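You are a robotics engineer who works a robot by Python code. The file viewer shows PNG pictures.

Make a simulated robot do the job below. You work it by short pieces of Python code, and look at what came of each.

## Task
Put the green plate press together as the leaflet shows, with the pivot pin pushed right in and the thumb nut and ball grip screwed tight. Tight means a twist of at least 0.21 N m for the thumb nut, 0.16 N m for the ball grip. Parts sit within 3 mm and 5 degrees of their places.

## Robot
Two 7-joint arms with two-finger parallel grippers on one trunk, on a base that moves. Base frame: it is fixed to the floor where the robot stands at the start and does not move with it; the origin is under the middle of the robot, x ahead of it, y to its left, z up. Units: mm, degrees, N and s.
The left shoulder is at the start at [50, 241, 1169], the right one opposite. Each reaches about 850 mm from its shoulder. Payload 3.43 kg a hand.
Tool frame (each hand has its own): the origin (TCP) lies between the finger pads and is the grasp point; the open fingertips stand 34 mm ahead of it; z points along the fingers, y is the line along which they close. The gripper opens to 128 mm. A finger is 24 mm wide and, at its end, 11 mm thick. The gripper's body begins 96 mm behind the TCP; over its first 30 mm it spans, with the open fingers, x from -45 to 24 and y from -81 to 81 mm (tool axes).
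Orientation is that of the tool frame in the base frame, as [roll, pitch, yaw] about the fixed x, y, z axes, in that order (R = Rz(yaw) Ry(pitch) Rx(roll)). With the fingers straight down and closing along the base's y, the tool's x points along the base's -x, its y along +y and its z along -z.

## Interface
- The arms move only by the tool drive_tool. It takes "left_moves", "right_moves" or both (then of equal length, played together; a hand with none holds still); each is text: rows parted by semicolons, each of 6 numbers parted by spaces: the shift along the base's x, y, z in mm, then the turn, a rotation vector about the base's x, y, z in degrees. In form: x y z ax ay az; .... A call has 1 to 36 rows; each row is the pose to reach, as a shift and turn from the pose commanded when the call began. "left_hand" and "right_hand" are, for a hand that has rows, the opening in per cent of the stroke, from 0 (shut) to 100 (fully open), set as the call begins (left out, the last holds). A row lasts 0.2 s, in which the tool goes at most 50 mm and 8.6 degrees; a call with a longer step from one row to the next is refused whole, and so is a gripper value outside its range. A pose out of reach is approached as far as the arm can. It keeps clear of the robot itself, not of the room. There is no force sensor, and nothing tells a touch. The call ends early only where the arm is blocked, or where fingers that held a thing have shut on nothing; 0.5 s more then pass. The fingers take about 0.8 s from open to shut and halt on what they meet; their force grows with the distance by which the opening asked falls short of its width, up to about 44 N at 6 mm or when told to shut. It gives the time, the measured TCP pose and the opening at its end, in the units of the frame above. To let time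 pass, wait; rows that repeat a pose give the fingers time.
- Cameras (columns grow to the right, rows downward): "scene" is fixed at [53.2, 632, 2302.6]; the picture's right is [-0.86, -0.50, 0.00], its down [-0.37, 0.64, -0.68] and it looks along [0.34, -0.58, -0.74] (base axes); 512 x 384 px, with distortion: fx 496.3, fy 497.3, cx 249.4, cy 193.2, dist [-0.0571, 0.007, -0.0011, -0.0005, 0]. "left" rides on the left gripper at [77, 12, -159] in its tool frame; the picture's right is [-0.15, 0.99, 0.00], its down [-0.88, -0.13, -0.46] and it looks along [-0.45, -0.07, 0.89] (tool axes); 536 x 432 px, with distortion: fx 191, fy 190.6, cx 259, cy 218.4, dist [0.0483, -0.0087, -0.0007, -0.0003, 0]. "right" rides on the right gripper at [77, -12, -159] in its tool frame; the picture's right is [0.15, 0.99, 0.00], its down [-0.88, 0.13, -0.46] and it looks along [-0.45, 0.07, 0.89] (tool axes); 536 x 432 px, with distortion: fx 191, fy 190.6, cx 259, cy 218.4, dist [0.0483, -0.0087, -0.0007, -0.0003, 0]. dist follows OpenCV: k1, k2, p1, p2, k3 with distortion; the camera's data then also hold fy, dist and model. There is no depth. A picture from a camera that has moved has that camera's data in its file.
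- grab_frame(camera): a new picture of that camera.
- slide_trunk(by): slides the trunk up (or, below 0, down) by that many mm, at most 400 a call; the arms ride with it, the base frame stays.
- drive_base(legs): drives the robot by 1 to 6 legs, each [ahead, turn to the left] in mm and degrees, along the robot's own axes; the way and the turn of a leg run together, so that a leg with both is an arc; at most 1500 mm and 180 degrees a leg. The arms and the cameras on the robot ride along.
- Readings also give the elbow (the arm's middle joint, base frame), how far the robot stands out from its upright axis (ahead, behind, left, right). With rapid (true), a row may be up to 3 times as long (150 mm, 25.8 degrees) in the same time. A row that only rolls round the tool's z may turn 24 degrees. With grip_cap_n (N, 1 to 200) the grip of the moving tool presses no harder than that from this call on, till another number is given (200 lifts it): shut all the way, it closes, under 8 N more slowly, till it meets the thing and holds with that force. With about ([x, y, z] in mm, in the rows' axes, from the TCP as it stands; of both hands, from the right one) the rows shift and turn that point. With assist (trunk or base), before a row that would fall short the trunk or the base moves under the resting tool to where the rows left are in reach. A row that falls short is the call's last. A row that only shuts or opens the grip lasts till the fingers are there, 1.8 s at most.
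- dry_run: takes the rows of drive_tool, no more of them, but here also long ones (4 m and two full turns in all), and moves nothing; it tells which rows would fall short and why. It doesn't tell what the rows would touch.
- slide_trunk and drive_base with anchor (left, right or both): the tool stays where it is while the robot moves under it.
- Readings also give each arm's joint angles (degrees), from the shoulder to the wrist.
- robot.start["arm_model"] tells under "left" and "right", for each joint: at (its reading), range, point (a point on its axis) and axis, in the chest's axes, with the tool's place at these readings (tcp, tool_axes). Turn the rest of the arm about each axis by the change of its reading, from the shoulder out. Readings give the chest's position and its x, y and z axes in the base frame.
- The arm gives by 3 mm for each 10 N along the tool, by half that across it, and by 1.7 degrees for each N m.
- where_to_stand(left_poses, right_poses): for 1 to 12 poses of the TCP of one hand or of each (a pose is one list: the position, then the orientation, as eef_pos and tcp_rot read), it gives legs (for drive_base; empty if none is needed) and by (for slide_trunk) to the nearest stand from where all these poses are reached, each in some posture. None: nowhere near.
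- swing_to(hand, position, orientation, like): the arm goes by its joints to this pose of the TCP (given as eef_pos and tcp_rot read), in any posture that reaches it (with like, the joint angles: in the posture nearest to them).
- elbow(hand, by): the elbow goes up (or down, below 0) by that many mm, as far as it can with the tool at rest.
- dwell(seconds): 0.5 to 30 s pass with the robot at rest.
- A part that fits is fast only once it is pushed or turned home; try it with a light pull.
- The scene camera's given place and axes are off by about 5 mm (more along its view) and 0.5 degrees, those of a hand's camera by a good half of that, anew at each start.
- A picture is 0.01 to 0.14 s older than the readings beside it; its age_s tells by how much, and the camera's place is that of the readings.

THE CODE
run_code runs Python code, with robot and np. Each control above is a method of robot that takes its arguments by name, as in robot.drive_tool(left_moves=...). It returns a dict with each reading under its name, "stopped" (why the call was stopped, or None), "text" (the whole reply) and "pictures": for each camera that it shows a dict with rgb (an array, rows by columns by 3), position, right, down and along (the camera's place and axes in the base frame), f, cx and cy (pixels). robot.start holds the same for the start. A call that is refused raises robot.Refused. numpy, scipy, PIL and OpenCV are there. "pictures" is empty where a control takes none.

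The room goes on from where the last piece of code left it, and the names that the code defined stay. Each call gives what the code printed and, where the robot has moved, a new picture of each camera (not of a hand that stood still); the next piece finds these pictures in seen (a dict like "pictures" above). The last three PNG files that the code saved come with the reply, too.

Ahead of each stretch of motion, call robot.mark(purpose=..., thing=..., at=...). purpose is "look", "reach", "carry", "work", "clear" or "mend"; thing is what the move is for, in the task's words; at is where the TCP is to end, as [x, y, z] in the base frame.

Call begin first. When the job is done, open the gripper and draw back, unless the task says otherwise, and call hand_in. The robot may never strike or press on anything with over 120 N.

Request:
begin()

```text
The code runs in /workdir/runs/start0.
clock: 0.0
left_eef_pos: [371.6, 24.6, 1203.4]
left_tcp_rot: [180.0, 0.0, 180.0]
left_width: 128.0
left_joint angles: [123.2, 14.6, -80.9, 86.3, -57.6, 107.6, -100.5]
left_elbow: [303.5, 298.7, 1335.6]
right_eef_pos: [370.6, -348.1, 1225.7]
right_tcp_rot: [-180.0, 0.0, -180.0]
right_width: 128.0
right_joint angles: [-9.5, 133.0, 33.5, 93.6, -45.2, 102.7, -154.4]
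right_elbow: [103.5, -460.4, 1382.9]
trunk travel left (down, up): [-340.0, 61.0]
robot x, y, heading: [-0.1, -0.7, 0.1]
stands out: [417.0, 280.0, 362.0, 534.0]
chest position: [-0.6, 0.6, 1168.9]
chest axes: [[1.0, 0.0, 0.0], [0.0, 1.0, 0.0], [0.0, 0.0, 1.0]]
at 0 s; pictures: scene, right, left
```

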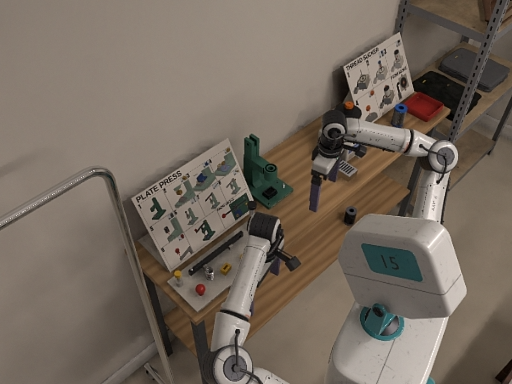

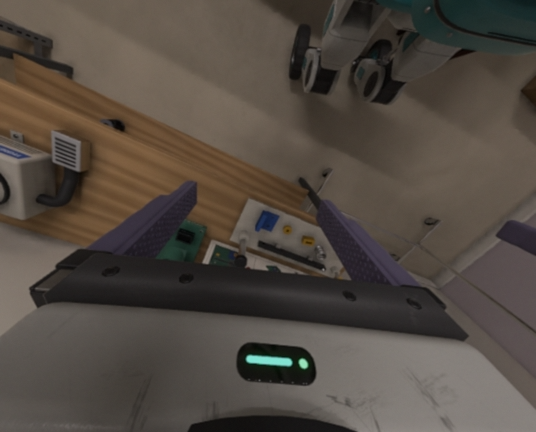

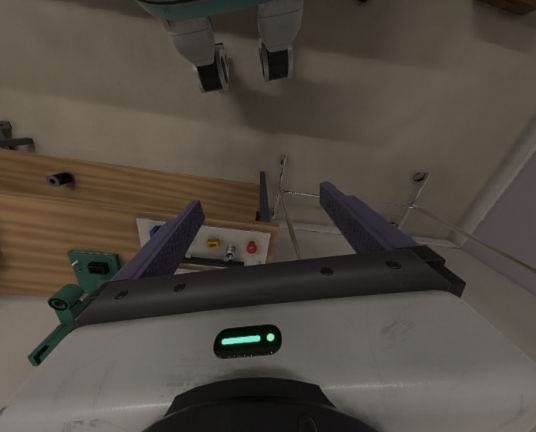

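```python
from PIL import Image
import cv2, os
st=robot.start
print(st.keys())
for k,v in st['pictures'].items():
    print(k,{a:b for a,b in v.items() if a!='rgb'})
print(st['arm_model'])
def crop(pic,box,s,name):
    im=Image.fromarray(pic['rgb'] if isinstance(pic,dict) else pic).crop(box)
    im=im.resize((int(im.width*s),int(im.height*s)),Image.BICUBIC); im.save(name)
crop(st['pictures']['scene'],(120,120,310,320),6,'a.png')
crop(st['pictures']['left'],(20,180,300,380),4,'b.png')
crop(st['pictures']['right'],(140,170,360,300),5,'c.png')
```

```text
dict_keys(['stopped', 'text', 'clock', 'left_eef_pos', 'left_tcp_rot', 'left_width', 'left_joint angles', 'left_elbow', 'right_eef_pos', 'right_tcp_rot', 'right_width', 'right_joint angles', 'right_elbow', 'trunk travel left (down, up)', 'robot x, y, heading', 'stands out', 'chest position', 'chest axes', 'pictures', 'arm_model'])
scene {'position': array([  53.2,  632. , 2302.6]), 'right': array([-0.8647, -0.5022,  0.    ]), 'down': array([-0.3703,  0.6375, -0.6756]), 'along': array([ 0.3393, -0.5842, -0.7373]), 'f': 496.3, 'cx': 249.4, 'cy': 193.2, 'fy': 497.3, 'dist': array([-0.0571,  0.007 , -0.0011, -0.0005,  0.    ]), 'model': 'radial', 'age_s': 0.073}
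right {'position': array([ 293., -359., 1384.]), 'right': array([-0.1454,  0.9893,  0.0011]), 'down': array([0.8804, 0.129 , 0.4565]), 'along': array([ 0.4515,  0.0673, -0.8897]), 'f': 191.0, 'cx': 259.0, 'cy': 218.4, 'fy': 190.6, 'dist': array([ 0.0483, -0.0087, -0.0007, -0.0003,  0.    ]), 'model': 'radial', 'age_s': 0.037}
left {'position': array([ 295.6,   35.8, 1363.5]), 'right': array([ 1.448e-01,  9.894e-01, -8.000e-04]), 'down': array([ 0.88  , -0.1284,  0.4574]), 'along': array([ 0.4524, -0.0669, -0.8893]), 'f': 191.0, 'cx': 259.0, 'cy': 218.4, 'fy': 190.6, 'dist': array([ 0.0483, -0.0087, -0.0007, -0.0003,  0.    ]), 'model': 'radial', 'age_s': 0.03}
{'left': {'at': [123.21, 14.64, -80.93, 86.25, -57.56, 107.58, -100.54], 'range': [[-66.0, 170.0], [-23.0, 147.0], [-147.0, 147.0], [2.0, 144.0], [-164.0, 164.0], [-115.0, 115.0], [-172.0, 172.0]], 'point': [[50.0, 176.7, 0.0], [50.0, 241.1, 0.0], [125.3, 264.7, 49.3], [303.4, 300.4, 169.7], [336.2, 216.7, 208.9], [371.9, 25.6, 270.7], [371.9, 25.6, 215.7]], 'axis': [[0.0, -1.0, 0.0], [-0.5477, 0.0, 0.8367], [-0.8095, -0.2527, -0.53], [0.5742, -0.1525, -0.8044], [-0.1751, 0.9369, -0.3026], [0.983, 0.1837, 0.0001], [-0.0002, 0.0007, 1.0]], 'slides': [False, False, False, False, False, False, False], 'tcp': [372.0, 25.4, 34.7], 'tool_axes': [[-1.0, -0.0009, -0.0002], [-0.0009, 1.0, -0.0007], [0.0002, -0.0007, -1.0]]}, 'right': {'at': [-9.46, 132.95, 33.51, 93.56, -45.18, 102.67, -154.43], 'range': [[-66.0, 170.0], [-23.0, 147.0], [-147.0, 147.0], [2.0, 144.0], [-164.0, 164.0], [-115.0, 115.0], [-172.0, 172.0]], 'point': [[50.0, -176.8, 0.0], [50.0, -241.2, 0.0], [60.4, -309.2, 62.5], [102.5, -460.5, 213.6], [190.4, -434.3, 248.4], [369.9, -348.4, 293.1], [369.9, -348.3, 238.1]], 'axis': [[0.0, -1.0, 0.0], [-0.9864, 0.0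, 0.1644], [0.1121, -0.7319, 0.6721], [-0.4443, 0.5681, 0.6927], [0.8802, 0.4209, 0.2193], [-0.4316, 0.9021, 0.0009], [-0.0003, 0.0008, -1.0]], 'slides': [False, False, False, False, False, False, False], 'tcp': [369.8, -348.2, 57.1], 'tool_axes': [[-1.0, 0.0, 0.0003], [0.0, 1.0, 0.0008], [-0.0003, 0.0008, -1.0]]}}
at 0 s; pictures: a.png, b.png, c.png
```

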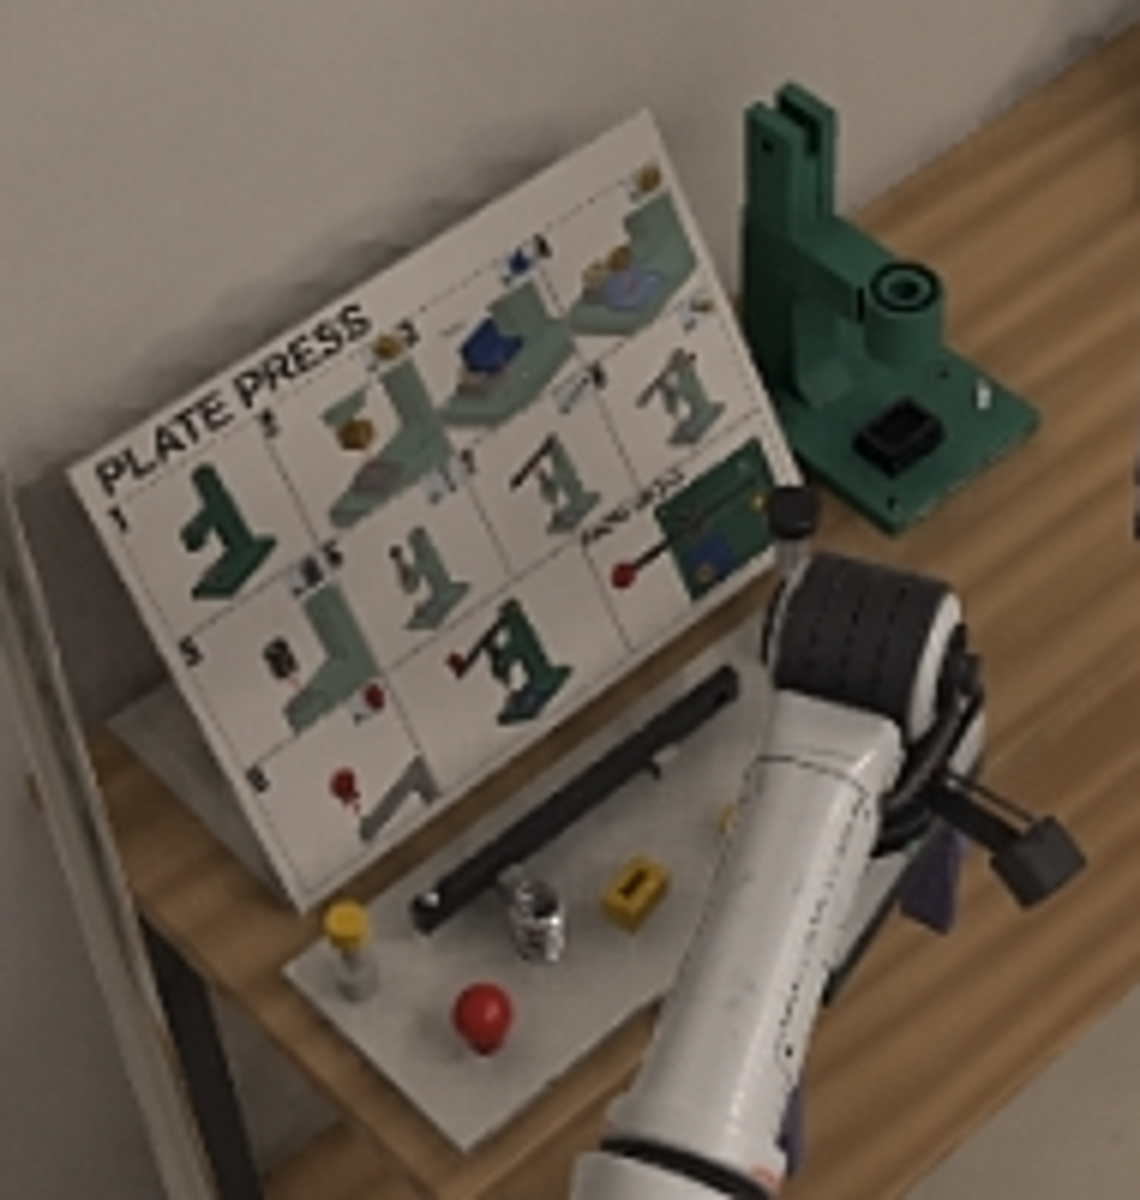

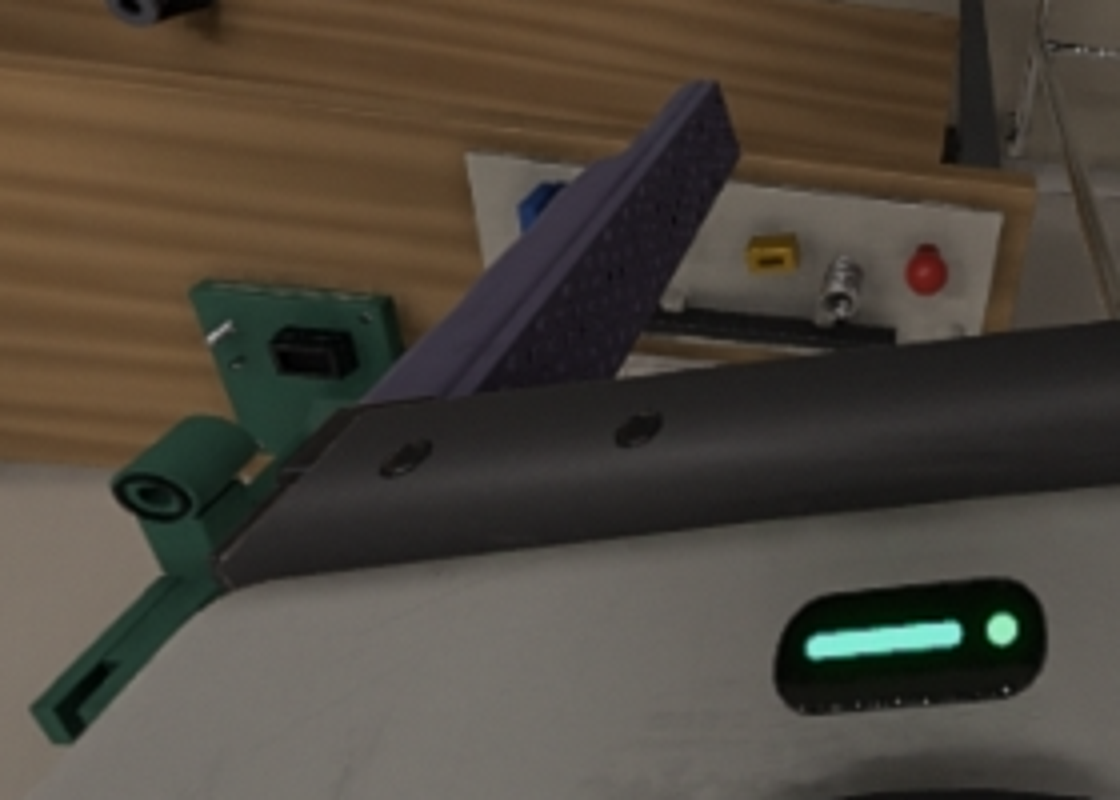

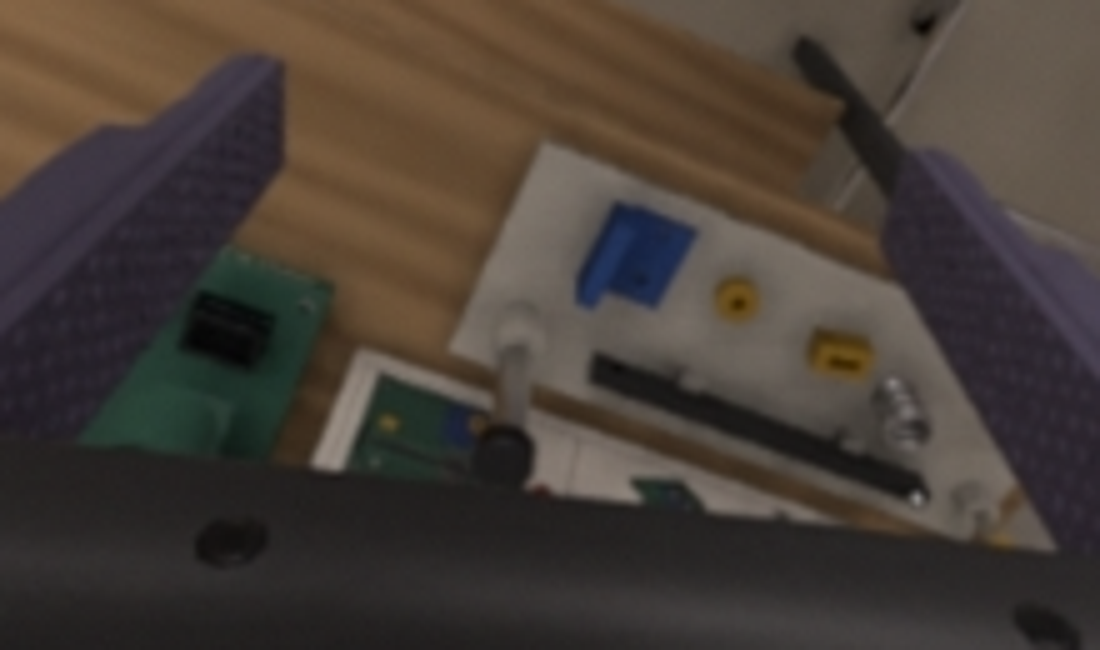

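```python
from scipy.spatial.transform import Rotation as Rot
from scipy.optimize import least_squares
def KD(p):
    return np.array([[p['f'],0,p['cx']],[0,p.get('fy',p['f']),p['cy']],[0,0,1.]]), np.array(p['dist'],float)
def camR(p):
    M=np.array([p['right'],p['down'],p['along']],float).T
    u,s,vt=np.linalg.svd(M); return u@vt
def ray(p,uv):
    K,D=KD(p)
    x=cv2.undistortPointsIter(np.array([[uv]],float),K,D,None,None,(cv2.TERM_CRITERIA_COUNT|cv2.TERM_CRITERIA_EPS,100,1e-9))[0,0]
    d=camR(p)@np.array([x[0],x[1],1.]); return np.array(p['position'],float), d/np.linalg.norm(d)
def proj(p,P):
    K,D=KD(p); P=np.atleast_2d(np.array(P,float))
    Q=(P-p['position'])@camR(p)
    return cv2.projectPoints(Q,np.zeros(3),np.zeros(3),K,D)[0][:,0,:]
def onz(p,uv,z):
    o,d=ray(p,uv); return o+d*(z-o[2])/d[2]
def tri(*obs):
    A=np.zeros((3,3));b=np.zeros(3);rs=[]
    for p,uv in obs:
        o,d=ray(p,uv); M=np.eye(3)-np.outer(d,d);A+=M;b+=M@o;rs.append((o,M))
    X=np.linalg.solve(A,b)
    return np.round(X,1),[round(float(np.linalg.norm(M@(X-o))),1) for o,M in rs]
np.set_printoptions(suppress=True,precision=2,linewidth=150)
S0,L0,R0=[st['pictures'][k] for k in('scene','left','right')]
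def c2(box,s): return lambda x,y:(box[0]+(x+.5)/s-.5,box[1]+(y+.5)/s-.5)
s=c2((120,120),6); l=c2((20,180),4); r=c2((140,170),5)
print('ball',tri((S0,s(483,1014)),(L0,l(927,271))))
print('die',tri((S0,s(635,885)),(L0,l(772,259)),(R0,r(843,361))))
print('guide top',tri((S0,s(903,287)),(L0,l(153,495))))
print('mat corner near left',tri((S0,s(467,1150)),(L0,l(1003,213))))
print('mat corner near right',tri((R0,r(545,142)),(L0,l(467,153))))
print('base corner',tri((S0,s(893,525)),(L0,l(393,298)),(R0,r(333,287))))
print('base corner2',tri((S0,s(1042,410)),(L0,l(192,288))))
print('ram head',tri((S0,s(795,500)),(R0,r(503,458))))
print('col top',tri((S0,s(790,100)),(L0,l(52,722))))
print('spring',tri((S0,s(537,900)),(L0,l(840,305)),(R0,r(908,430))))
```

```text
ball (array([628.6, -36.5, 893.3]), [0.2, 0.2])
die (array([ 607.4, -155.1,  881.6]), [2.0, 2.5, 0.8])
guide top (array([ 651.7, -549.8, 1001.2]), [1.2, 1.2])
mat corner near left (array([599.8,  26. , 869.2]), [1.1, 1.1])
mat corner near right (array([ 500.2, -359.1,  854.1]), [0.9, 0.9])
base corner (array([ 619.7, -482.6,  852. ]), [7.1, 5.6, 2.0])
base corner2 (array([ 591.1, -640.7,  838.4]), [3.3, 3.3])
ram head (array([ 617.4, -360.5, 1002.8]), [2.9, 2.9])
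col top (array([ 751.4, -591.6, 1080.9]), [4.0, 4.0])
spring (array([ 642.2, -108.1,  900.2]), [2.2, 3.6, 1.8])
at 0 s; pictures: none, as the robot has not moved
```

```python
fr=[robot.grab_frame(camera='scene') for i in range(12)]
print(fr[0].keys(), fr[-1].get('clock'))
Sav=np.mean([f['pictures']['scene']['rgb'].astype(float) for f in fr],0)
cs=np.float32([s(66,468),s(647,108),s(808,500),s(300,915)])
for n,uv in [('leaf BL',s(300,915)),('bench near-left',(192,324)),('bench far-left',(131,245)),('bench front2',(400,157)),('bench right',(449,109)),('mat far left',s(283,970))]:
    print(n,onz(S0,uv,860))
cs=np.float32([s(66,468),s(647,108),s(832,535),s(300,915)])
H=cv2.getPerspectiveTransform(cs,np.float32([[0,0],[1400,0],[1400,1050],[0,1050]]))
w=cv2.warpPerspective(Sav.astype(np.float32),H,(1400,1050),flags=cv2.INTER_LANCZOS4)
Image.fromarray(np.clip(w*1.5,0,255).astype(np.uint8)).save('a.png')
Image.fromarray(np.clip(Sav*1.3,0,255).astype(np.uint8)).resize((1536,1152),Image.LANCZOS).save('b.png')
```

```text
dict_keys(['stopped', 'text', 'taken', 'pictures']) None
leaf BL [770.12 -53.98 860.  ]
bench near-left [591.62  69.39 860.  ]
bench far-left [959.53 -77.24 860.  ]
bench front2 [  268.   -1012.42   860.  ]
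bench right [  171.35 -1450.25   860.  ]
mat far left [756.48 -19.08 860.  ]
at 0 s; pictures: a.png, b.png
```

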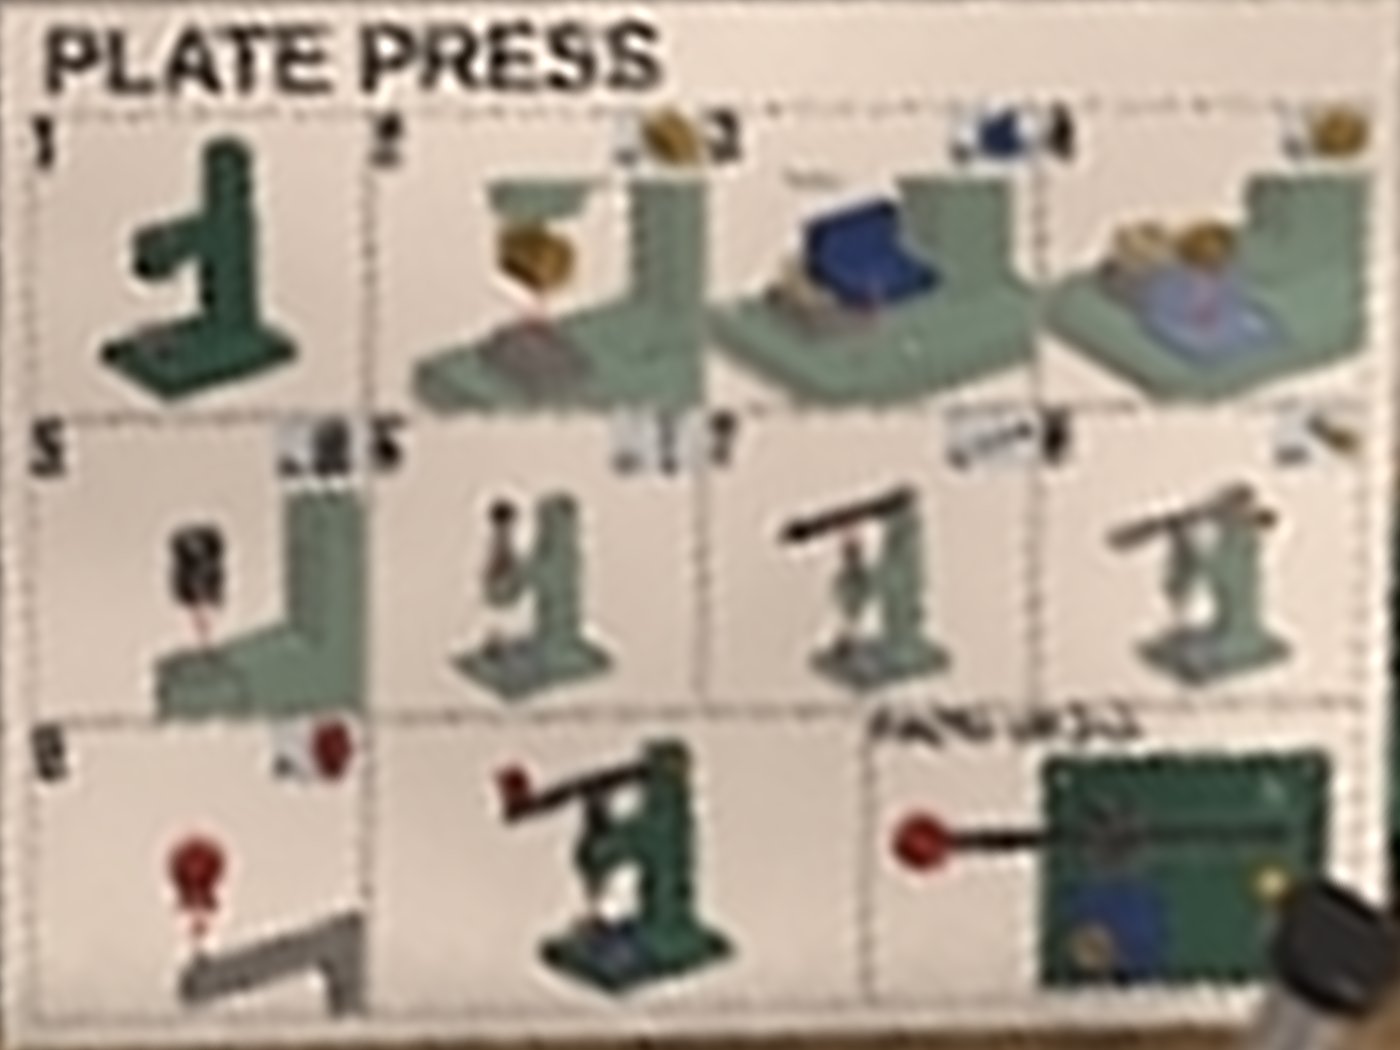

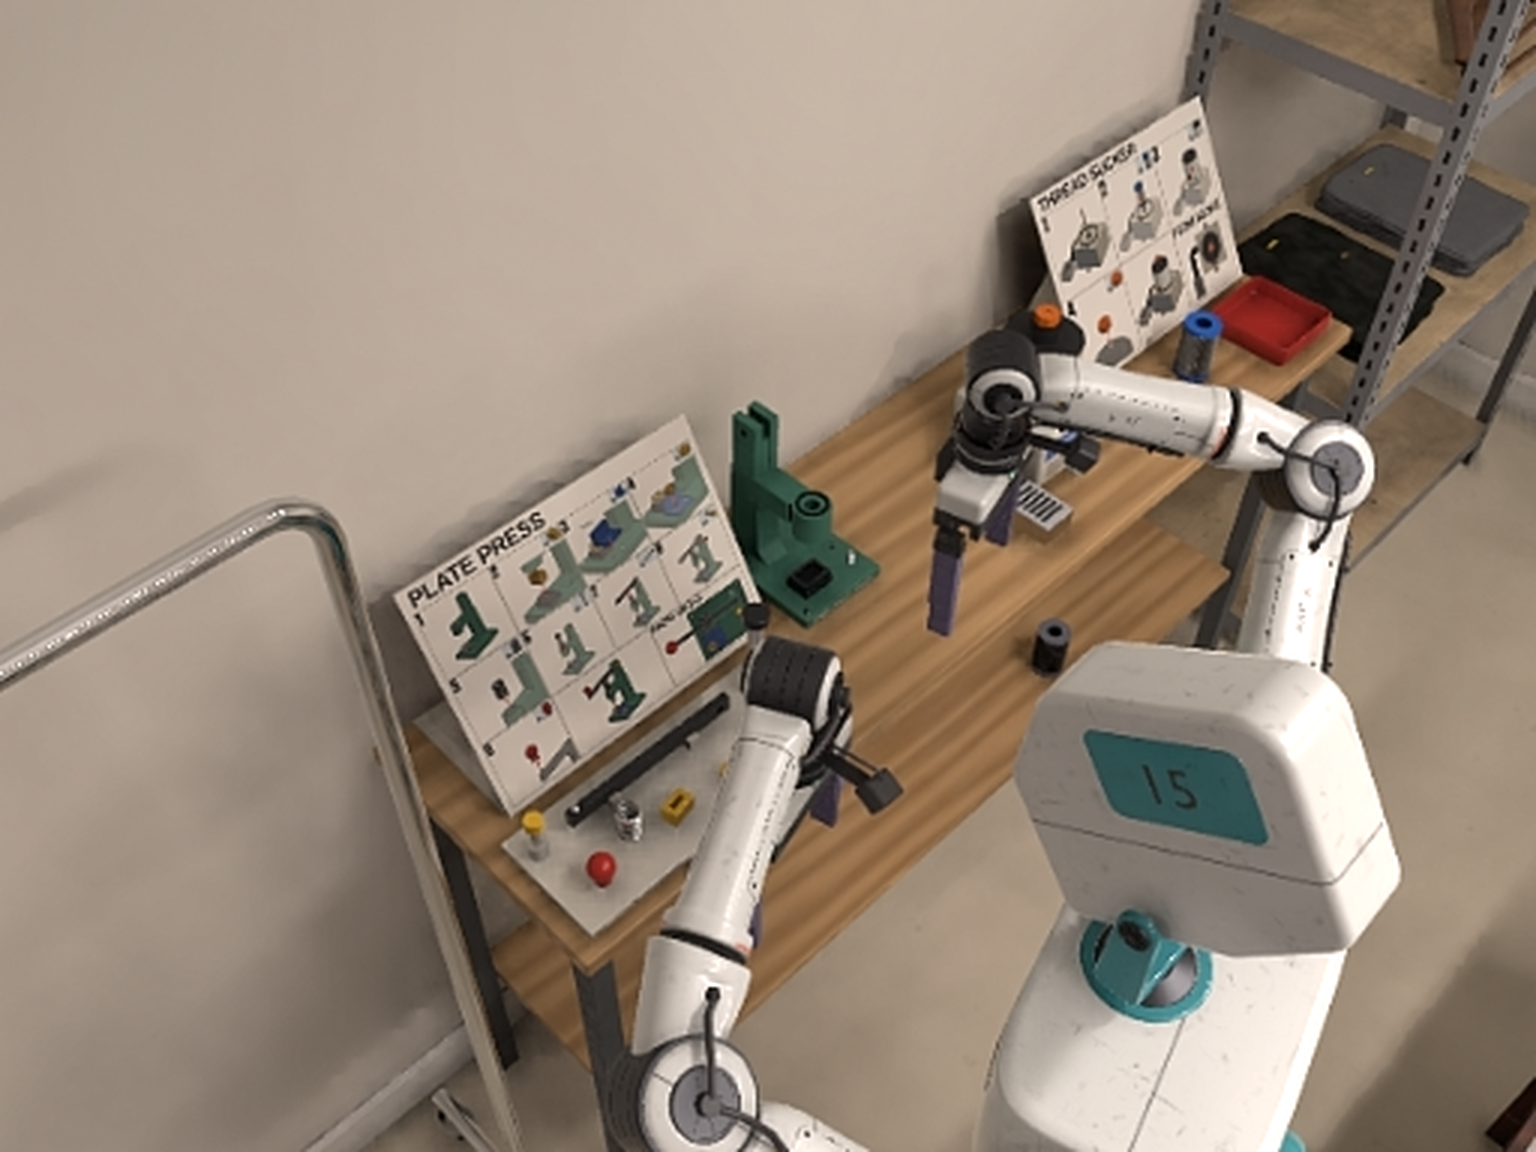

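```python
def up(pic,name,s=2.5,g=1.6,box=None):
    a=pic['rgb'] if isinstance(pic,dict) else pic
    a=np.clip(255*(np.asarray(a,float)/255*g)**0.85,0,255).astype(np.uint8)
    im=Image.fromarray(a)
    if box: im=im.crop(box)
    im.resize((int(im.width*s),int(im.height*s)),Image.BICUBIC).save(name)
up(L0,'a.png',3,box=(100,0,500,280)); up(R0,'b.png',3,box=(136,0,536,280))
```

```text
at 0 s; pictures: a.png, b.png
```

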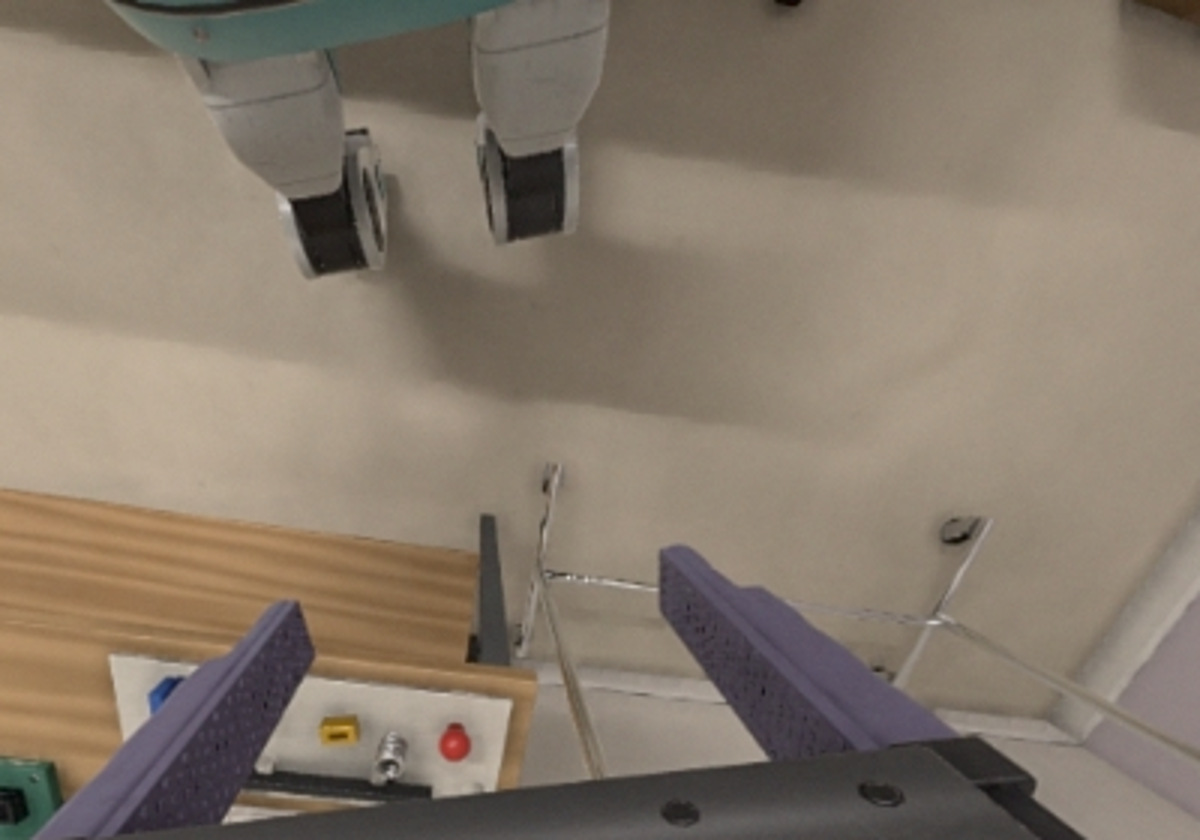

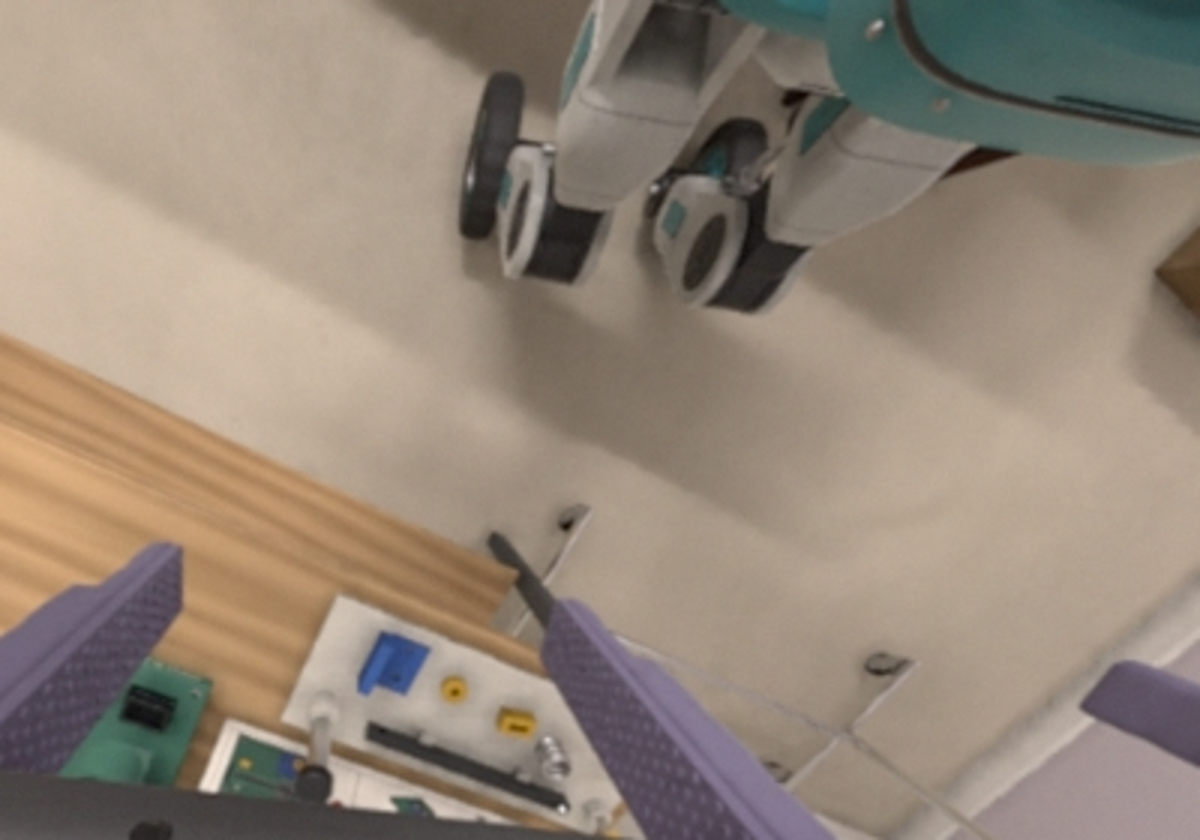

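```python
l3=c2((100,0),3); r3=c2((136,0),3)
th=np.radians(-14.5); U=np.array([np.cos(th),np.sin(th),0]);V=np.array([-np.sin(th),np.cos(th),0]);Z=np.array([0,0,1.])
def uvz(P): return np.round([P@U,P@V,P[2]],1)
for n,a,b in [('knee R',(310,277),(510,277)),('knee L',(575,230),(765,312)),('rack foot',(555,465),(588,510)),('rack foot2',(990,520),(915,662)),('leg foot',(487,515),(495,535)),('shelf corner',(480,552),(518,572))]:
    X,e=tri((L0,l3(*a)),(R0,r3(*b))); print(n,X,e,uvz(X))
X=onz(L0,l3(543,575),70);print('rack upright',X,uvz(X))
AM=st['arm_model']
def fk_chest(h,q,allp=False):
    m=AM[h]; Rm=np.eye(3); t=np.zeros(3); pts=[]
    for i in range(7):
        p=np.array(m['point'][i]);a=np.array(m['axis'][i]);a=a/np.linalg.norm(a)
        pts.append(Rm@p+t)
        Ri=Rot.from_rotvec(a*np.radians(q[i]-m['at'][i])).as_matrix()
        t=t+Rm@(p-Ri@p); Rm=Rm@Ri
    P=Rm@np.array(m['tcp'])+t; Rt=Rm@np.array(m['tool_axes']).T
    return (P,Rt,np.array(pts)) if allp else (P,Rt)
for h in('left','right'):
    print(fk_chest(h,[0,0,0,2,0,0,0],True))
```

```text
knee R [ 167.3 -178.5  412.7] [0.7, 0.7] [ 206.7 -130.9  412.7]
knee L [166.3 181.4 427.5] [4.3, 4.3] [115.6 217.3 427.5]
rack foot [517.2 168.4  83.3] [0.9, 0.9] [458.6 292.5  83.3]
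rack foot2 [ 784.1 1106.1   61.8] [2.2, 2.2] [ 482.2 1267.2   61.8]
leg foot [629.2   8.1 -35.5] [1.0, 1.0] [607.1 165.4 -35.5]
shelf corner [622.4  -8.9 278.8] [0.1, 0.1] [604.8 147.2 278.8]
rack upright [762.05 121.67  70.  ] [707.3 308.6  70. ]
(array([  68.88,  241.03, -846.43]), array([[-1.  ,  0.  ,  0.03],
       [ 0.  ,  1.  , -0.  ],
       [-0.03, -0.  , -1.  ]]), array([[  50.  ,  176.7 ,    0.  ],
       [  50.  ,  241.1 ,    0.  ],
       [  50.01,  241.19,  -93.05],
       [  70.05,  241.19, -310.04],
       [  53.48,  241.12, -406.71],
       [  60.54,  241.11, -610.58],
       [  62.5 ,  241.11, -665.54]]))
(array([  68.54, -241.37, -846.32]), array([[-1.  , -0.  ,  0.03],
       [-0.  ,  1.  ,  0.  ],
       [-0.03,  0.  , -1.  ]]), array([[  50.  , -176.8 ,    0.  ],
       [  50.  , -241.2 ,    0.  ],
       [  49.98, -241.24,  -92.94],
       [  69.99, -241.27, -309.96],
       [  53.29, -241.22, -406.63],
       [  60.42, -241.28, -610.45],
       [  62.3 , -241.32, -665.42]]))
at 0 s; pictures: none, as the robot has not moved
```

```python
for z in (750,850,950,1050):
    print(z,onz(L0,l3(230,62),z),onz(L0,l3(480,10),z),onz(R0,r3(1080,162),z),onz(R0,r3(900,130),z))
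print('brown',onz(S0,(490,381),0),onz(S0,(511,355),0),onz(L0,(505,12),0),onz(R0,r3(1157,272),0))
print(tri((S0,(491,381)),(R0,r3(1157,272))))
B=np.array([U,V,Z]).T
def W(u,v,z): return B@np.array([u,v,z],float)
def Rx(a): return Rot.from_euler('x',a,degrees=True).as_matrix()
def Ry(a): return Rot.from_euler('y',a,degrees=True).as_matrix()
def Rz(a): return Rot.from_euler('z',a,degrees=True).as_matrix()
DOWN=np.diag([-1.,1,-1])
def rpy(R): return Rot.from_matrix(R).as_euler('xyz',degrees=True)
def Rm(e): return Rot.from_euler('xyz',e,degrees=True).as_matrix()
def ik(h,P,R,q0,w=0.02):
    rg=np.array(AM[h]['range']); q0=np.clip(q0,rg[:,0]+1,rg[:,1]-1)
    def f(q):
        p,r=fk_chest(h,q)
        return np.r_[p-P,200*Rot.from_matrix(r@R.T).as_rotvec(),w*(q-q0)]
    s=least_squares(f,q0,bounds=(rg[:,0],rg[:,1])); return s.x,np.linalg.norm(s.fun[:6])
def test(h,c,P,R,q0):
    q,e=ik(h,np.array(P,float)-c,R,q0); el=fk_chest(h,q,True)[2][3]+c
    return q,e,el
c=np.array([320,-150,1169.])
qr=np.array([60,60,-20,80,-30,90,0.]); ql=np.array([60,60,-20,80,-30,90,0.])
for n,P,R in [('die',(627,2,895),Ry(-40)@Rz(180)@DOWN),('die camunder',(627,2,895),Ry(-40)@DOWN),('pocket',(768,-369,915),Ry(-40)@Rz(180)@DOWN),('ball',(617,122,910),DOWN),('guide',(768,-369,1150),DOWN),('stud',(745,-430,910),DOWN),('pin',(700,165,930),Ry(-45)@Rz(180)@DOWN),('pinin',(875,-450,1065),Rx(90)@Ry(-45)@Rz(180)@DOWN),('ballon',(630,-360,1120),DOWN)]:
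    print(n,*test('right',c,P,R,qr))
for n,P,R in [('lever',(700,30,900),Rz(-90)@Ry(-30)@Rz(180)@DOWN),('leveron',(700,-360,1080),Ry(-30)@Rz(180)@DOWN),('ballon',(630,-360,1120),DOWN),('guide',(768,-369,1050),DOWN)]:
    print(n,*test('left',c,P,R,ql))
```

```text
750 [  75.83 -123.43  750.  ] [ 75.1   69.22 750.  ] [ 74.92 203.38 750.  ] [ 74.37  46.67 750.  ]
850 [111.65 -97.48 850.  ] [111.04  63.77 850.  ] [109.32 114.68 850.  ] [108.86 -17.32 850.  ]
950 [147.48 -71.52 950.  ] [146.98  58.33 950.  ] [143.71  25.97 950.  ] [143.34 -81.3  950.  ]
1050 [ 183.3   -45.57 1050.  ] [ 182.92   52.88 1050.  ] [ 178.11  -62.73 1050.  ] [ 177.82 -145.29 1050.  ]
brown [-484.41 -720.99    0.  ] [-547.13 -905.36    0.  ] [  29.34 1303.19    0.  ] [ -50.45 1129.46    0.  ]
(array([   2.4,  -28.5, 1126.4]), [220.0, 220.0])
die [  67.11  -21.95  -98.09  101.36 -146.65  115.    114.19] 0.03125515475624442 [ 626.97 -257.03 1057.47]
die camunder [  17.02  -23.    -76.96  102.51  -30.9  -115.     61.71] 4.545493687217249 [ 455.6  -252.21  904.76]
pocket [  31.39   51.37  -43.38  137.63 -152.68   91.44   60.05] 0.03664555901352137 [ 488.75 -624.81 1002.27]
ball [ 83.87 -23.   -89.99  75.26 -96.76  80.47 -81.74] 48.13575224555943 [ 645.94 -251.73 1139.36]
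guide [ 109.17   41.27  -76.59   91.62  -73.4   115.   -124.22] 0.02820686057489233 [ 600.61 -581.07 1254.1 ]
stud [  63.13   57.04  -60.94  111.18 -101.28  100.59 -130.57] 0.01751233933446228 [ 537.87 -641.79 1094.85]
pin [  66.77  -23.    -89.97   84.85 -157.7    88.49   96.72] 82.81643186295537 [ 625.03 -251.73 1059.55]
pinin [ 12.78  69.37 -15.59 100.83 -23.43  29.47   3.83] 0.02418589338336982 [ 414.04 -679.42 1061.93]
ballon [101.77  51.26 -62.32 123.99 -61.03 115.   -98.86] 0.021280752331629276 [ 571.47 -621.91 1220.5 ]
lever [ 41.16  60.97 -44.86 119.7  -88.77  78.07 -42.25] 0.011555647180467499 [ 487.82  355.38 1055.85]
leveron [118.48 -23.   -89.96  77.41 -91.62  88.47 100.4 ] 8.480418725518573 [ 613.98  -48.41 1301.42]
ballon [125.67 -23.   -89.85  62.96 -54.57  90.52 -93.2 ] 8.916346554892161 [ 595.48  -48.41 1330.94]
guide [ 106.56  -23.    -89.97   47.57  -74.79   88.69 -108.69] 31.067051322122698 [ 636.07  -48.41 1248.16]
at 0 s; pictures: none, as the robot has not moved
```

```python
def endpose(legs,x=0,y=0,h=0):
    for L,t in legs:
        tr=np.radians(t); ch=L if abs(t)<1e-6 else 2*L/tr*np.sin(tr/2)
        x+=ch*np.cos(np.radians(h+t/2)); y+=ch*np.sin(np.radians(h+t/2)); h+=t
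    return x,y,h
legs=[[50,-52],[220,0],[45,45.5]]
e=endpose(legs); print(e,uvz(np.array([e[0],e[1],0])))
robot.mark(purpose='reach',thing='plate press and its parts',at=[540,-598,1225])
res=robot.drive_base(legs=legs); print(res['text'])
```

```text
(np.float64(217.09743743785168), np.float64(-215.95110897212894), -6.5) [ 264.3 -154.7    0. ]
clock: 6.2
left_eef_pos: [589.1, -229.5, 1202.8]
left_tcp_rot: [-179.9, 0.0, 173.6]
left_width: 128.0
left_joint angles: [123.1, 14.7, -80.9, 86.3, -57.6, 107.6, -100.5]
left_elbow: [556.5, 46.8, 1337.0]
right_eef_pos: [546.0, -603.4, 1225.1]
right_tcp_rot: [179.9, 0.0, 173.5]
right_width: 128.0
right_joint angles: [-9.5, 133.0, 33.5, 93.6, -45.2, 102.6, -154.4]
right_elbow: [269.2, -684.4, 1382.2]
trunk travel left (down, up): [-340.0, 61.0]
robot x, y, heading: [220.1, -216.7, -6.4]
stands out: [417.0, 280.0, 362.0, 534.0]
chest position: [217.7, -214.7, 1168.5]
chest axes: [[0.9936, -0.1126, 0.0003], [0.1126, 0.9936, 0.0003], [-0.0003, -0.0003, 1.0]]
at 6 s; pictures: scene, right, left
```

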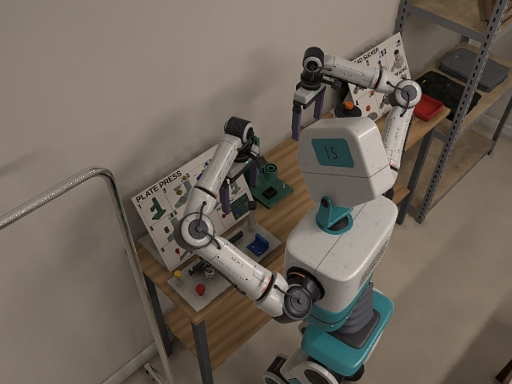

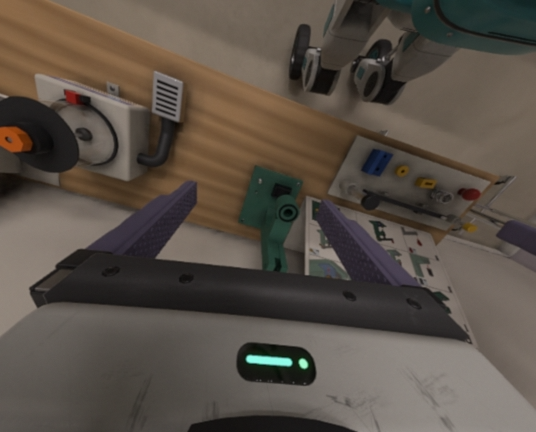

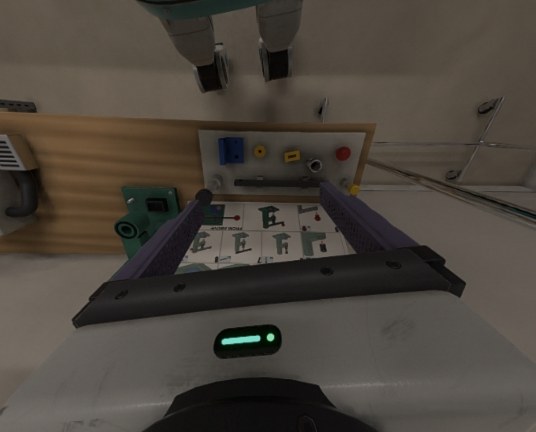

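```python
def grab(cam,n=10):
    fs=[robot.grab_frame(camera=cam)['pictures'][cam] for i in range(n)]
    p=dict(fs[-1]); p['rgb']=np.mean([f['rgb'].astype(np.float32) for f in fs],0); p['allpos']=np.array([f['position'] for f in fs]); p['res']={k:v for k,v in res.items() if k!='pictures'}
    return p
L1,R1,S1=grab('left'),grab('right'),grab('scene')
print(L1['allpos'][:3])
from PIL import ImageDraw
def view(pic,name,box=None,s=None,g=1.6,pts=None,lines=None,tick=10):
    a=pic['rgb'] if isinstance(pic,dict) else pic
    if box is None: box=(0,0,a.shape[1],a.shape[0]); tick=50
    x0,y0,x1,y1=[int(round(b)) for b in box]
    if s is None: s=max(1,int(1200/max(x1-x0,y1-y0)))
    a=np.clip(255*(np.asarray(a,np.float32)/255*g)**0.8,0,255).astype(np.float32)
    M=np.array([[s,0,-x0*s],[0,s,-y0*s]],np.float32)   # out = (px-x0)*s
    o=cv2.warpAffine(a,M,(int((x1-x0)*s),int((y1-y0)*s)),flags=cv2.INTER_CUBIC)
    im=Image.fromarray(np.clip(o,0,255).astype(np.uint8)); d=ImageDraw.Draw(im)
    for x in range(-(-x0//tick)*tick,x1,tick): d.line([((x-x0)*s,0),((x-x0)*s,6)],fill='cyan'); d.text(((x-x0)*s+2,6),str(x),fill='cyan')
    for y in range(-(-y0//tick)*tick,y1,tick): d.line([(0,(y-y0)*s),(6,(y-y0)*s)],fill='cyan'); d.text((8,(y-y0)*s-4),str(y),fill='cyan')
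    if pts is not None:
        for q in proj(pic,pts):
            x,y=(q-[x0,y0])*s; d.line([(x-5,y),(x+5,y)],fill='red'); d.line([(x,y-5),(x,y+5)],fill='red')
    for i,ln in enumerate(lines or []):
        col='magenta'
        if isinstance(ln,tuple): ln,col=ln
        q=(proj(pic,ln)-[x0,y0])*s; d.line([tuple(v) for v in q],fill=col)
    im.save(name); print(name,'origin',x0,y0,'scale',s)
    return lambda x,y:(x0+x/s,y0+y/s)
la=view(L1,'a.png',(190,115,380,275),7); lb=view(L1,'b.png',(100,170,200,270),10); rc=view(R1,'c.png',(230,125,500,285),5,g=1.3)
```

```text
[[ 514.8 -210.4 1362.3]
 [ 514.8 -210.4 1362.3]
 [ 514.8 -210.4 1362.3]]
a.png origin 190 115 scale 7
b.png origin 100 170 scale 10
c.png origin 230 125 scale 5
at 6 s; pictures: a.png, b.png, c.png
```

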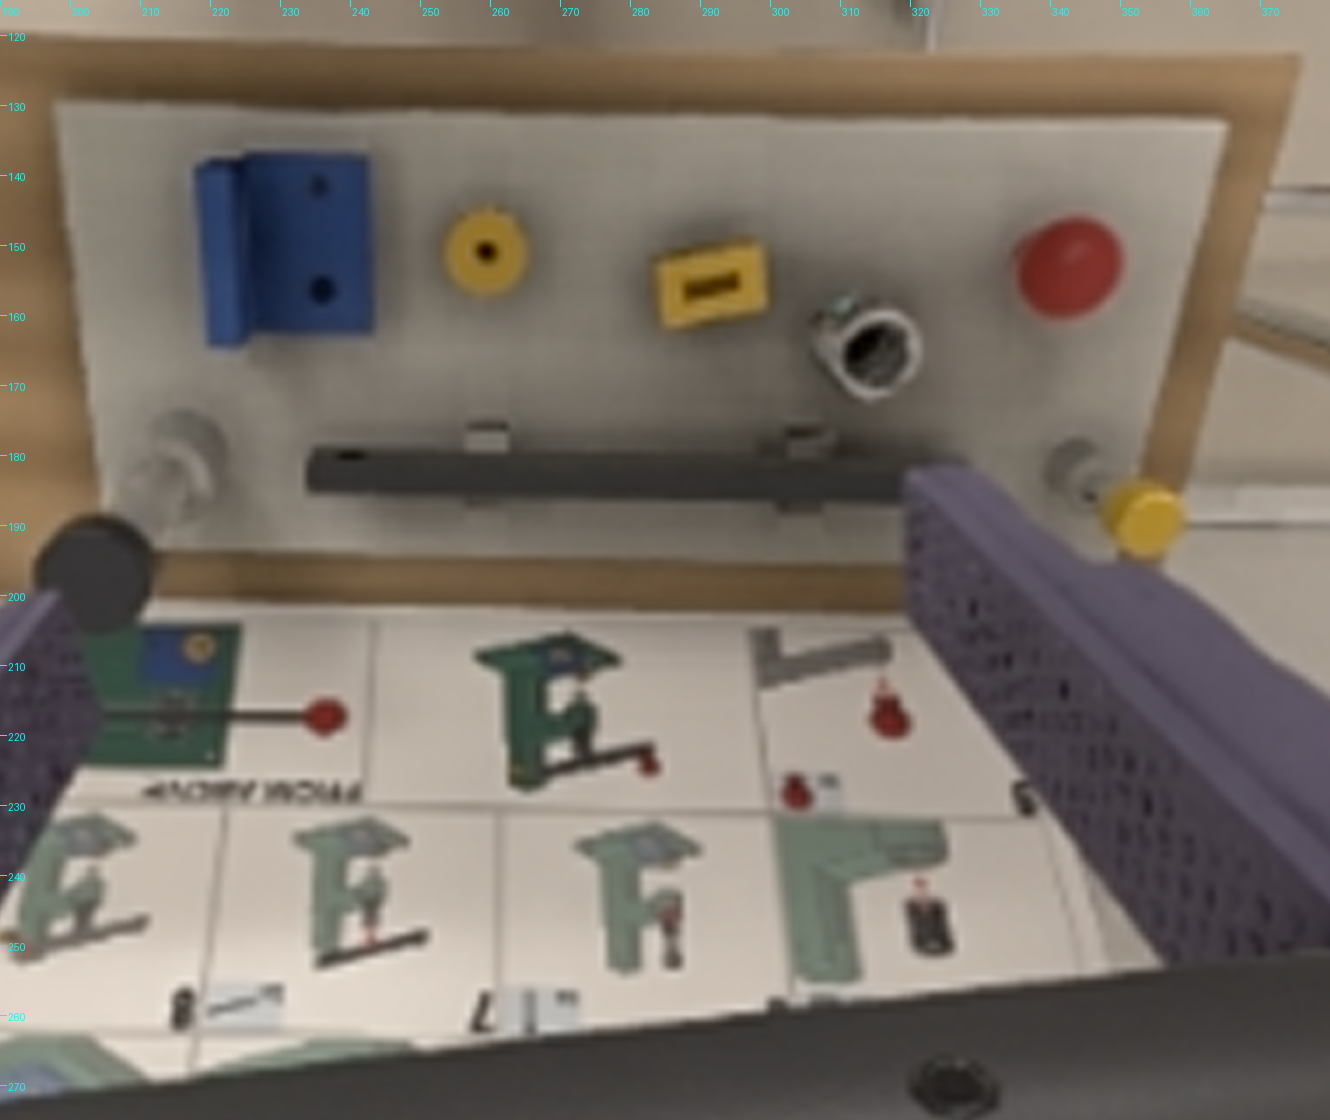

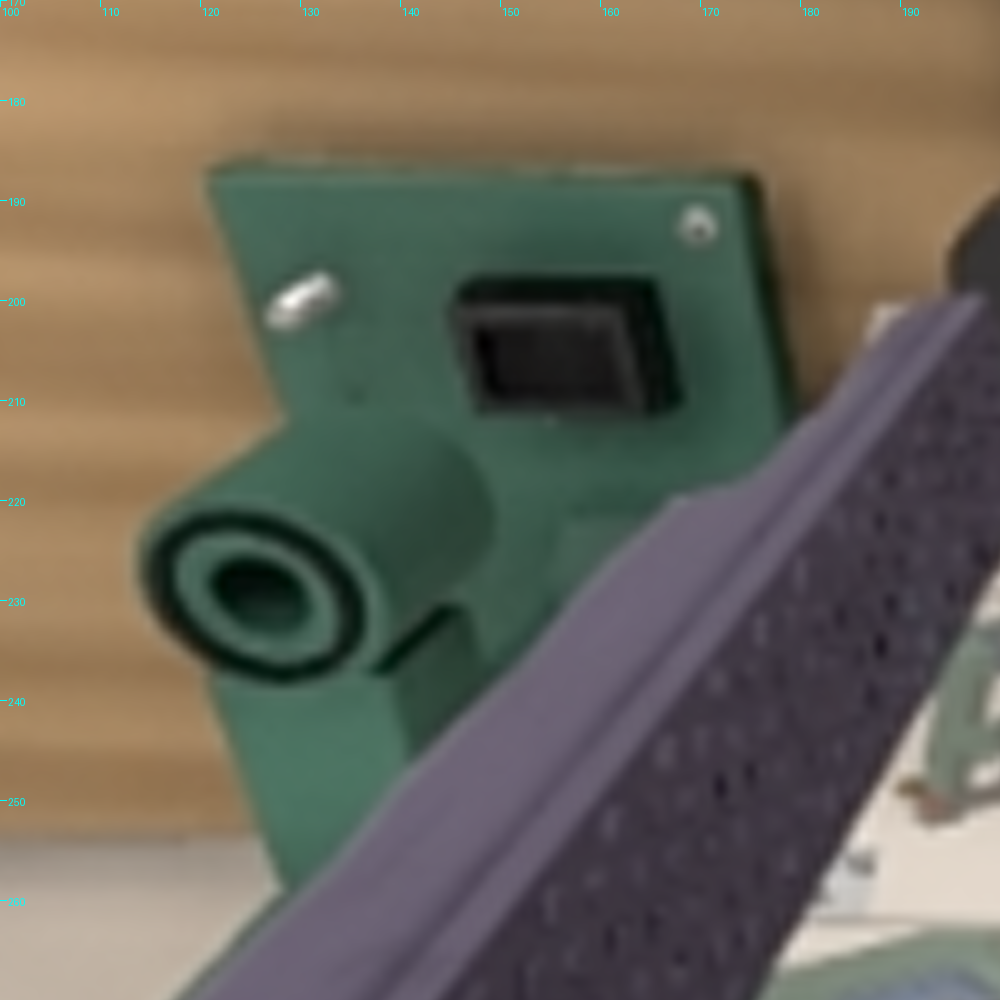

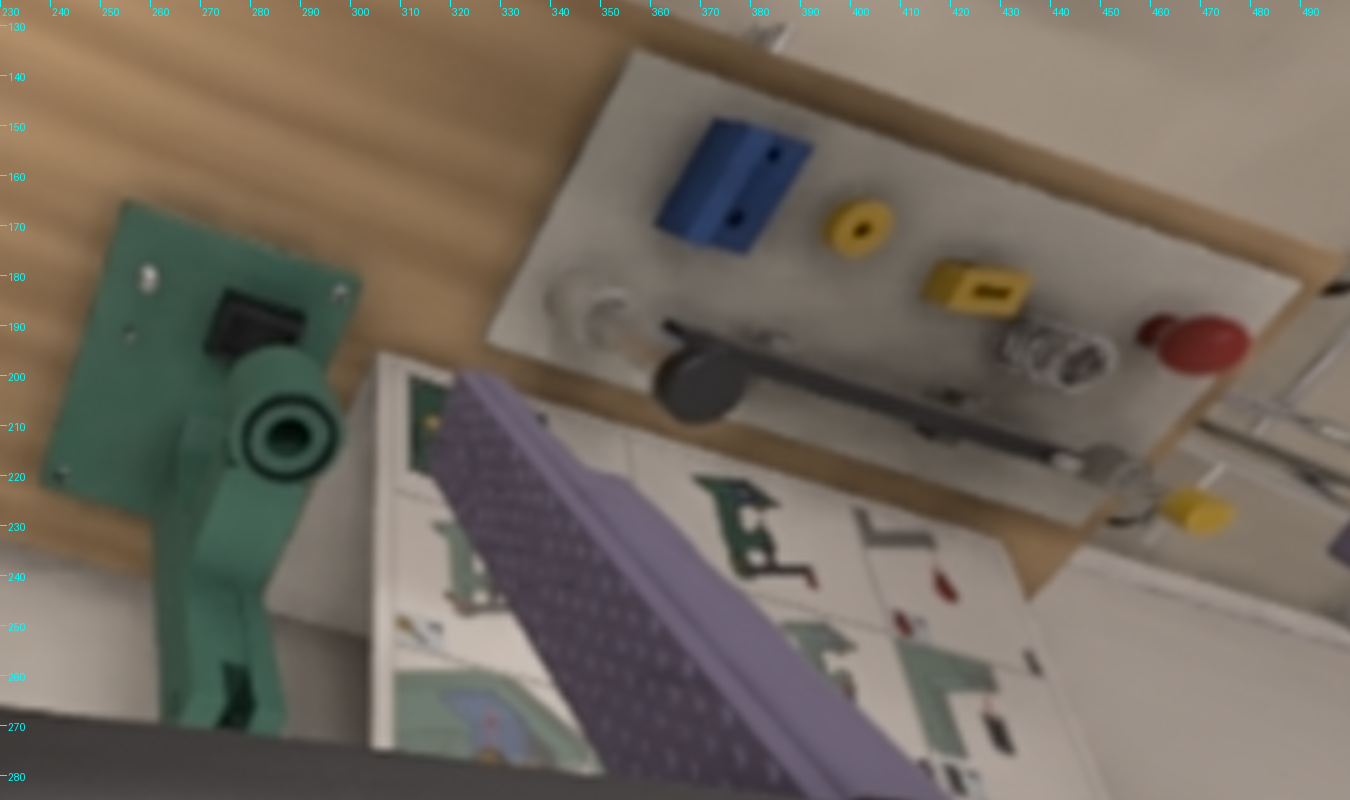

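```python
def multi(items,name,size=600,g=1.6,cols=2):
    ims=[];fs=[]
    for it in items:
        pic,c,r=it[:3]; kw=dict(it[3]) if len(it)>3 else {}
        c=np.round(c).astype(int); s_=size/(2*r); kw.setdefault('g',g)
        view(pic,'/tmp/t.png',(c[0]-r,c[1]-r,c[0]+r,c[1]+r),s_,tick=10 if r>20 else 5,**kw); ims.append(Image.open('/tmp/t.png').copy()); 
        k=len(ims)-1; fs.append((lambda x0,y0,s_,ox,oy:(lambda x,y:(x0+(x-ox)/s_,y0+(y-oy)/s_)))(c[0]-r,c[1]-r,s_,k%cols*size,k//cols*size))
    o=Image.new('RGB',(size*min(cols,len(ims)),size*(-(-len(ims)//cols))))
    for k,im in enumerate(ims): o.paste(im,(k%cols*size,k//cols*size))
    o.save(name); return fs
ff=multi([(L0,(197,211),20),(L0,(328,191),20),(R1,(188,193),20),(R1,(326,211),20)],'a.png')
```

```text
/tmp/t.png origin 177 191 scale 15.0
/tmp/t.png origin 308 171 scale 15.0
/tmp/t.png origin 168 173 scale 15.0
/tmp/t.png origin 306 191 scale 15.0
at 6 s; pictures: t.png, a.png
```

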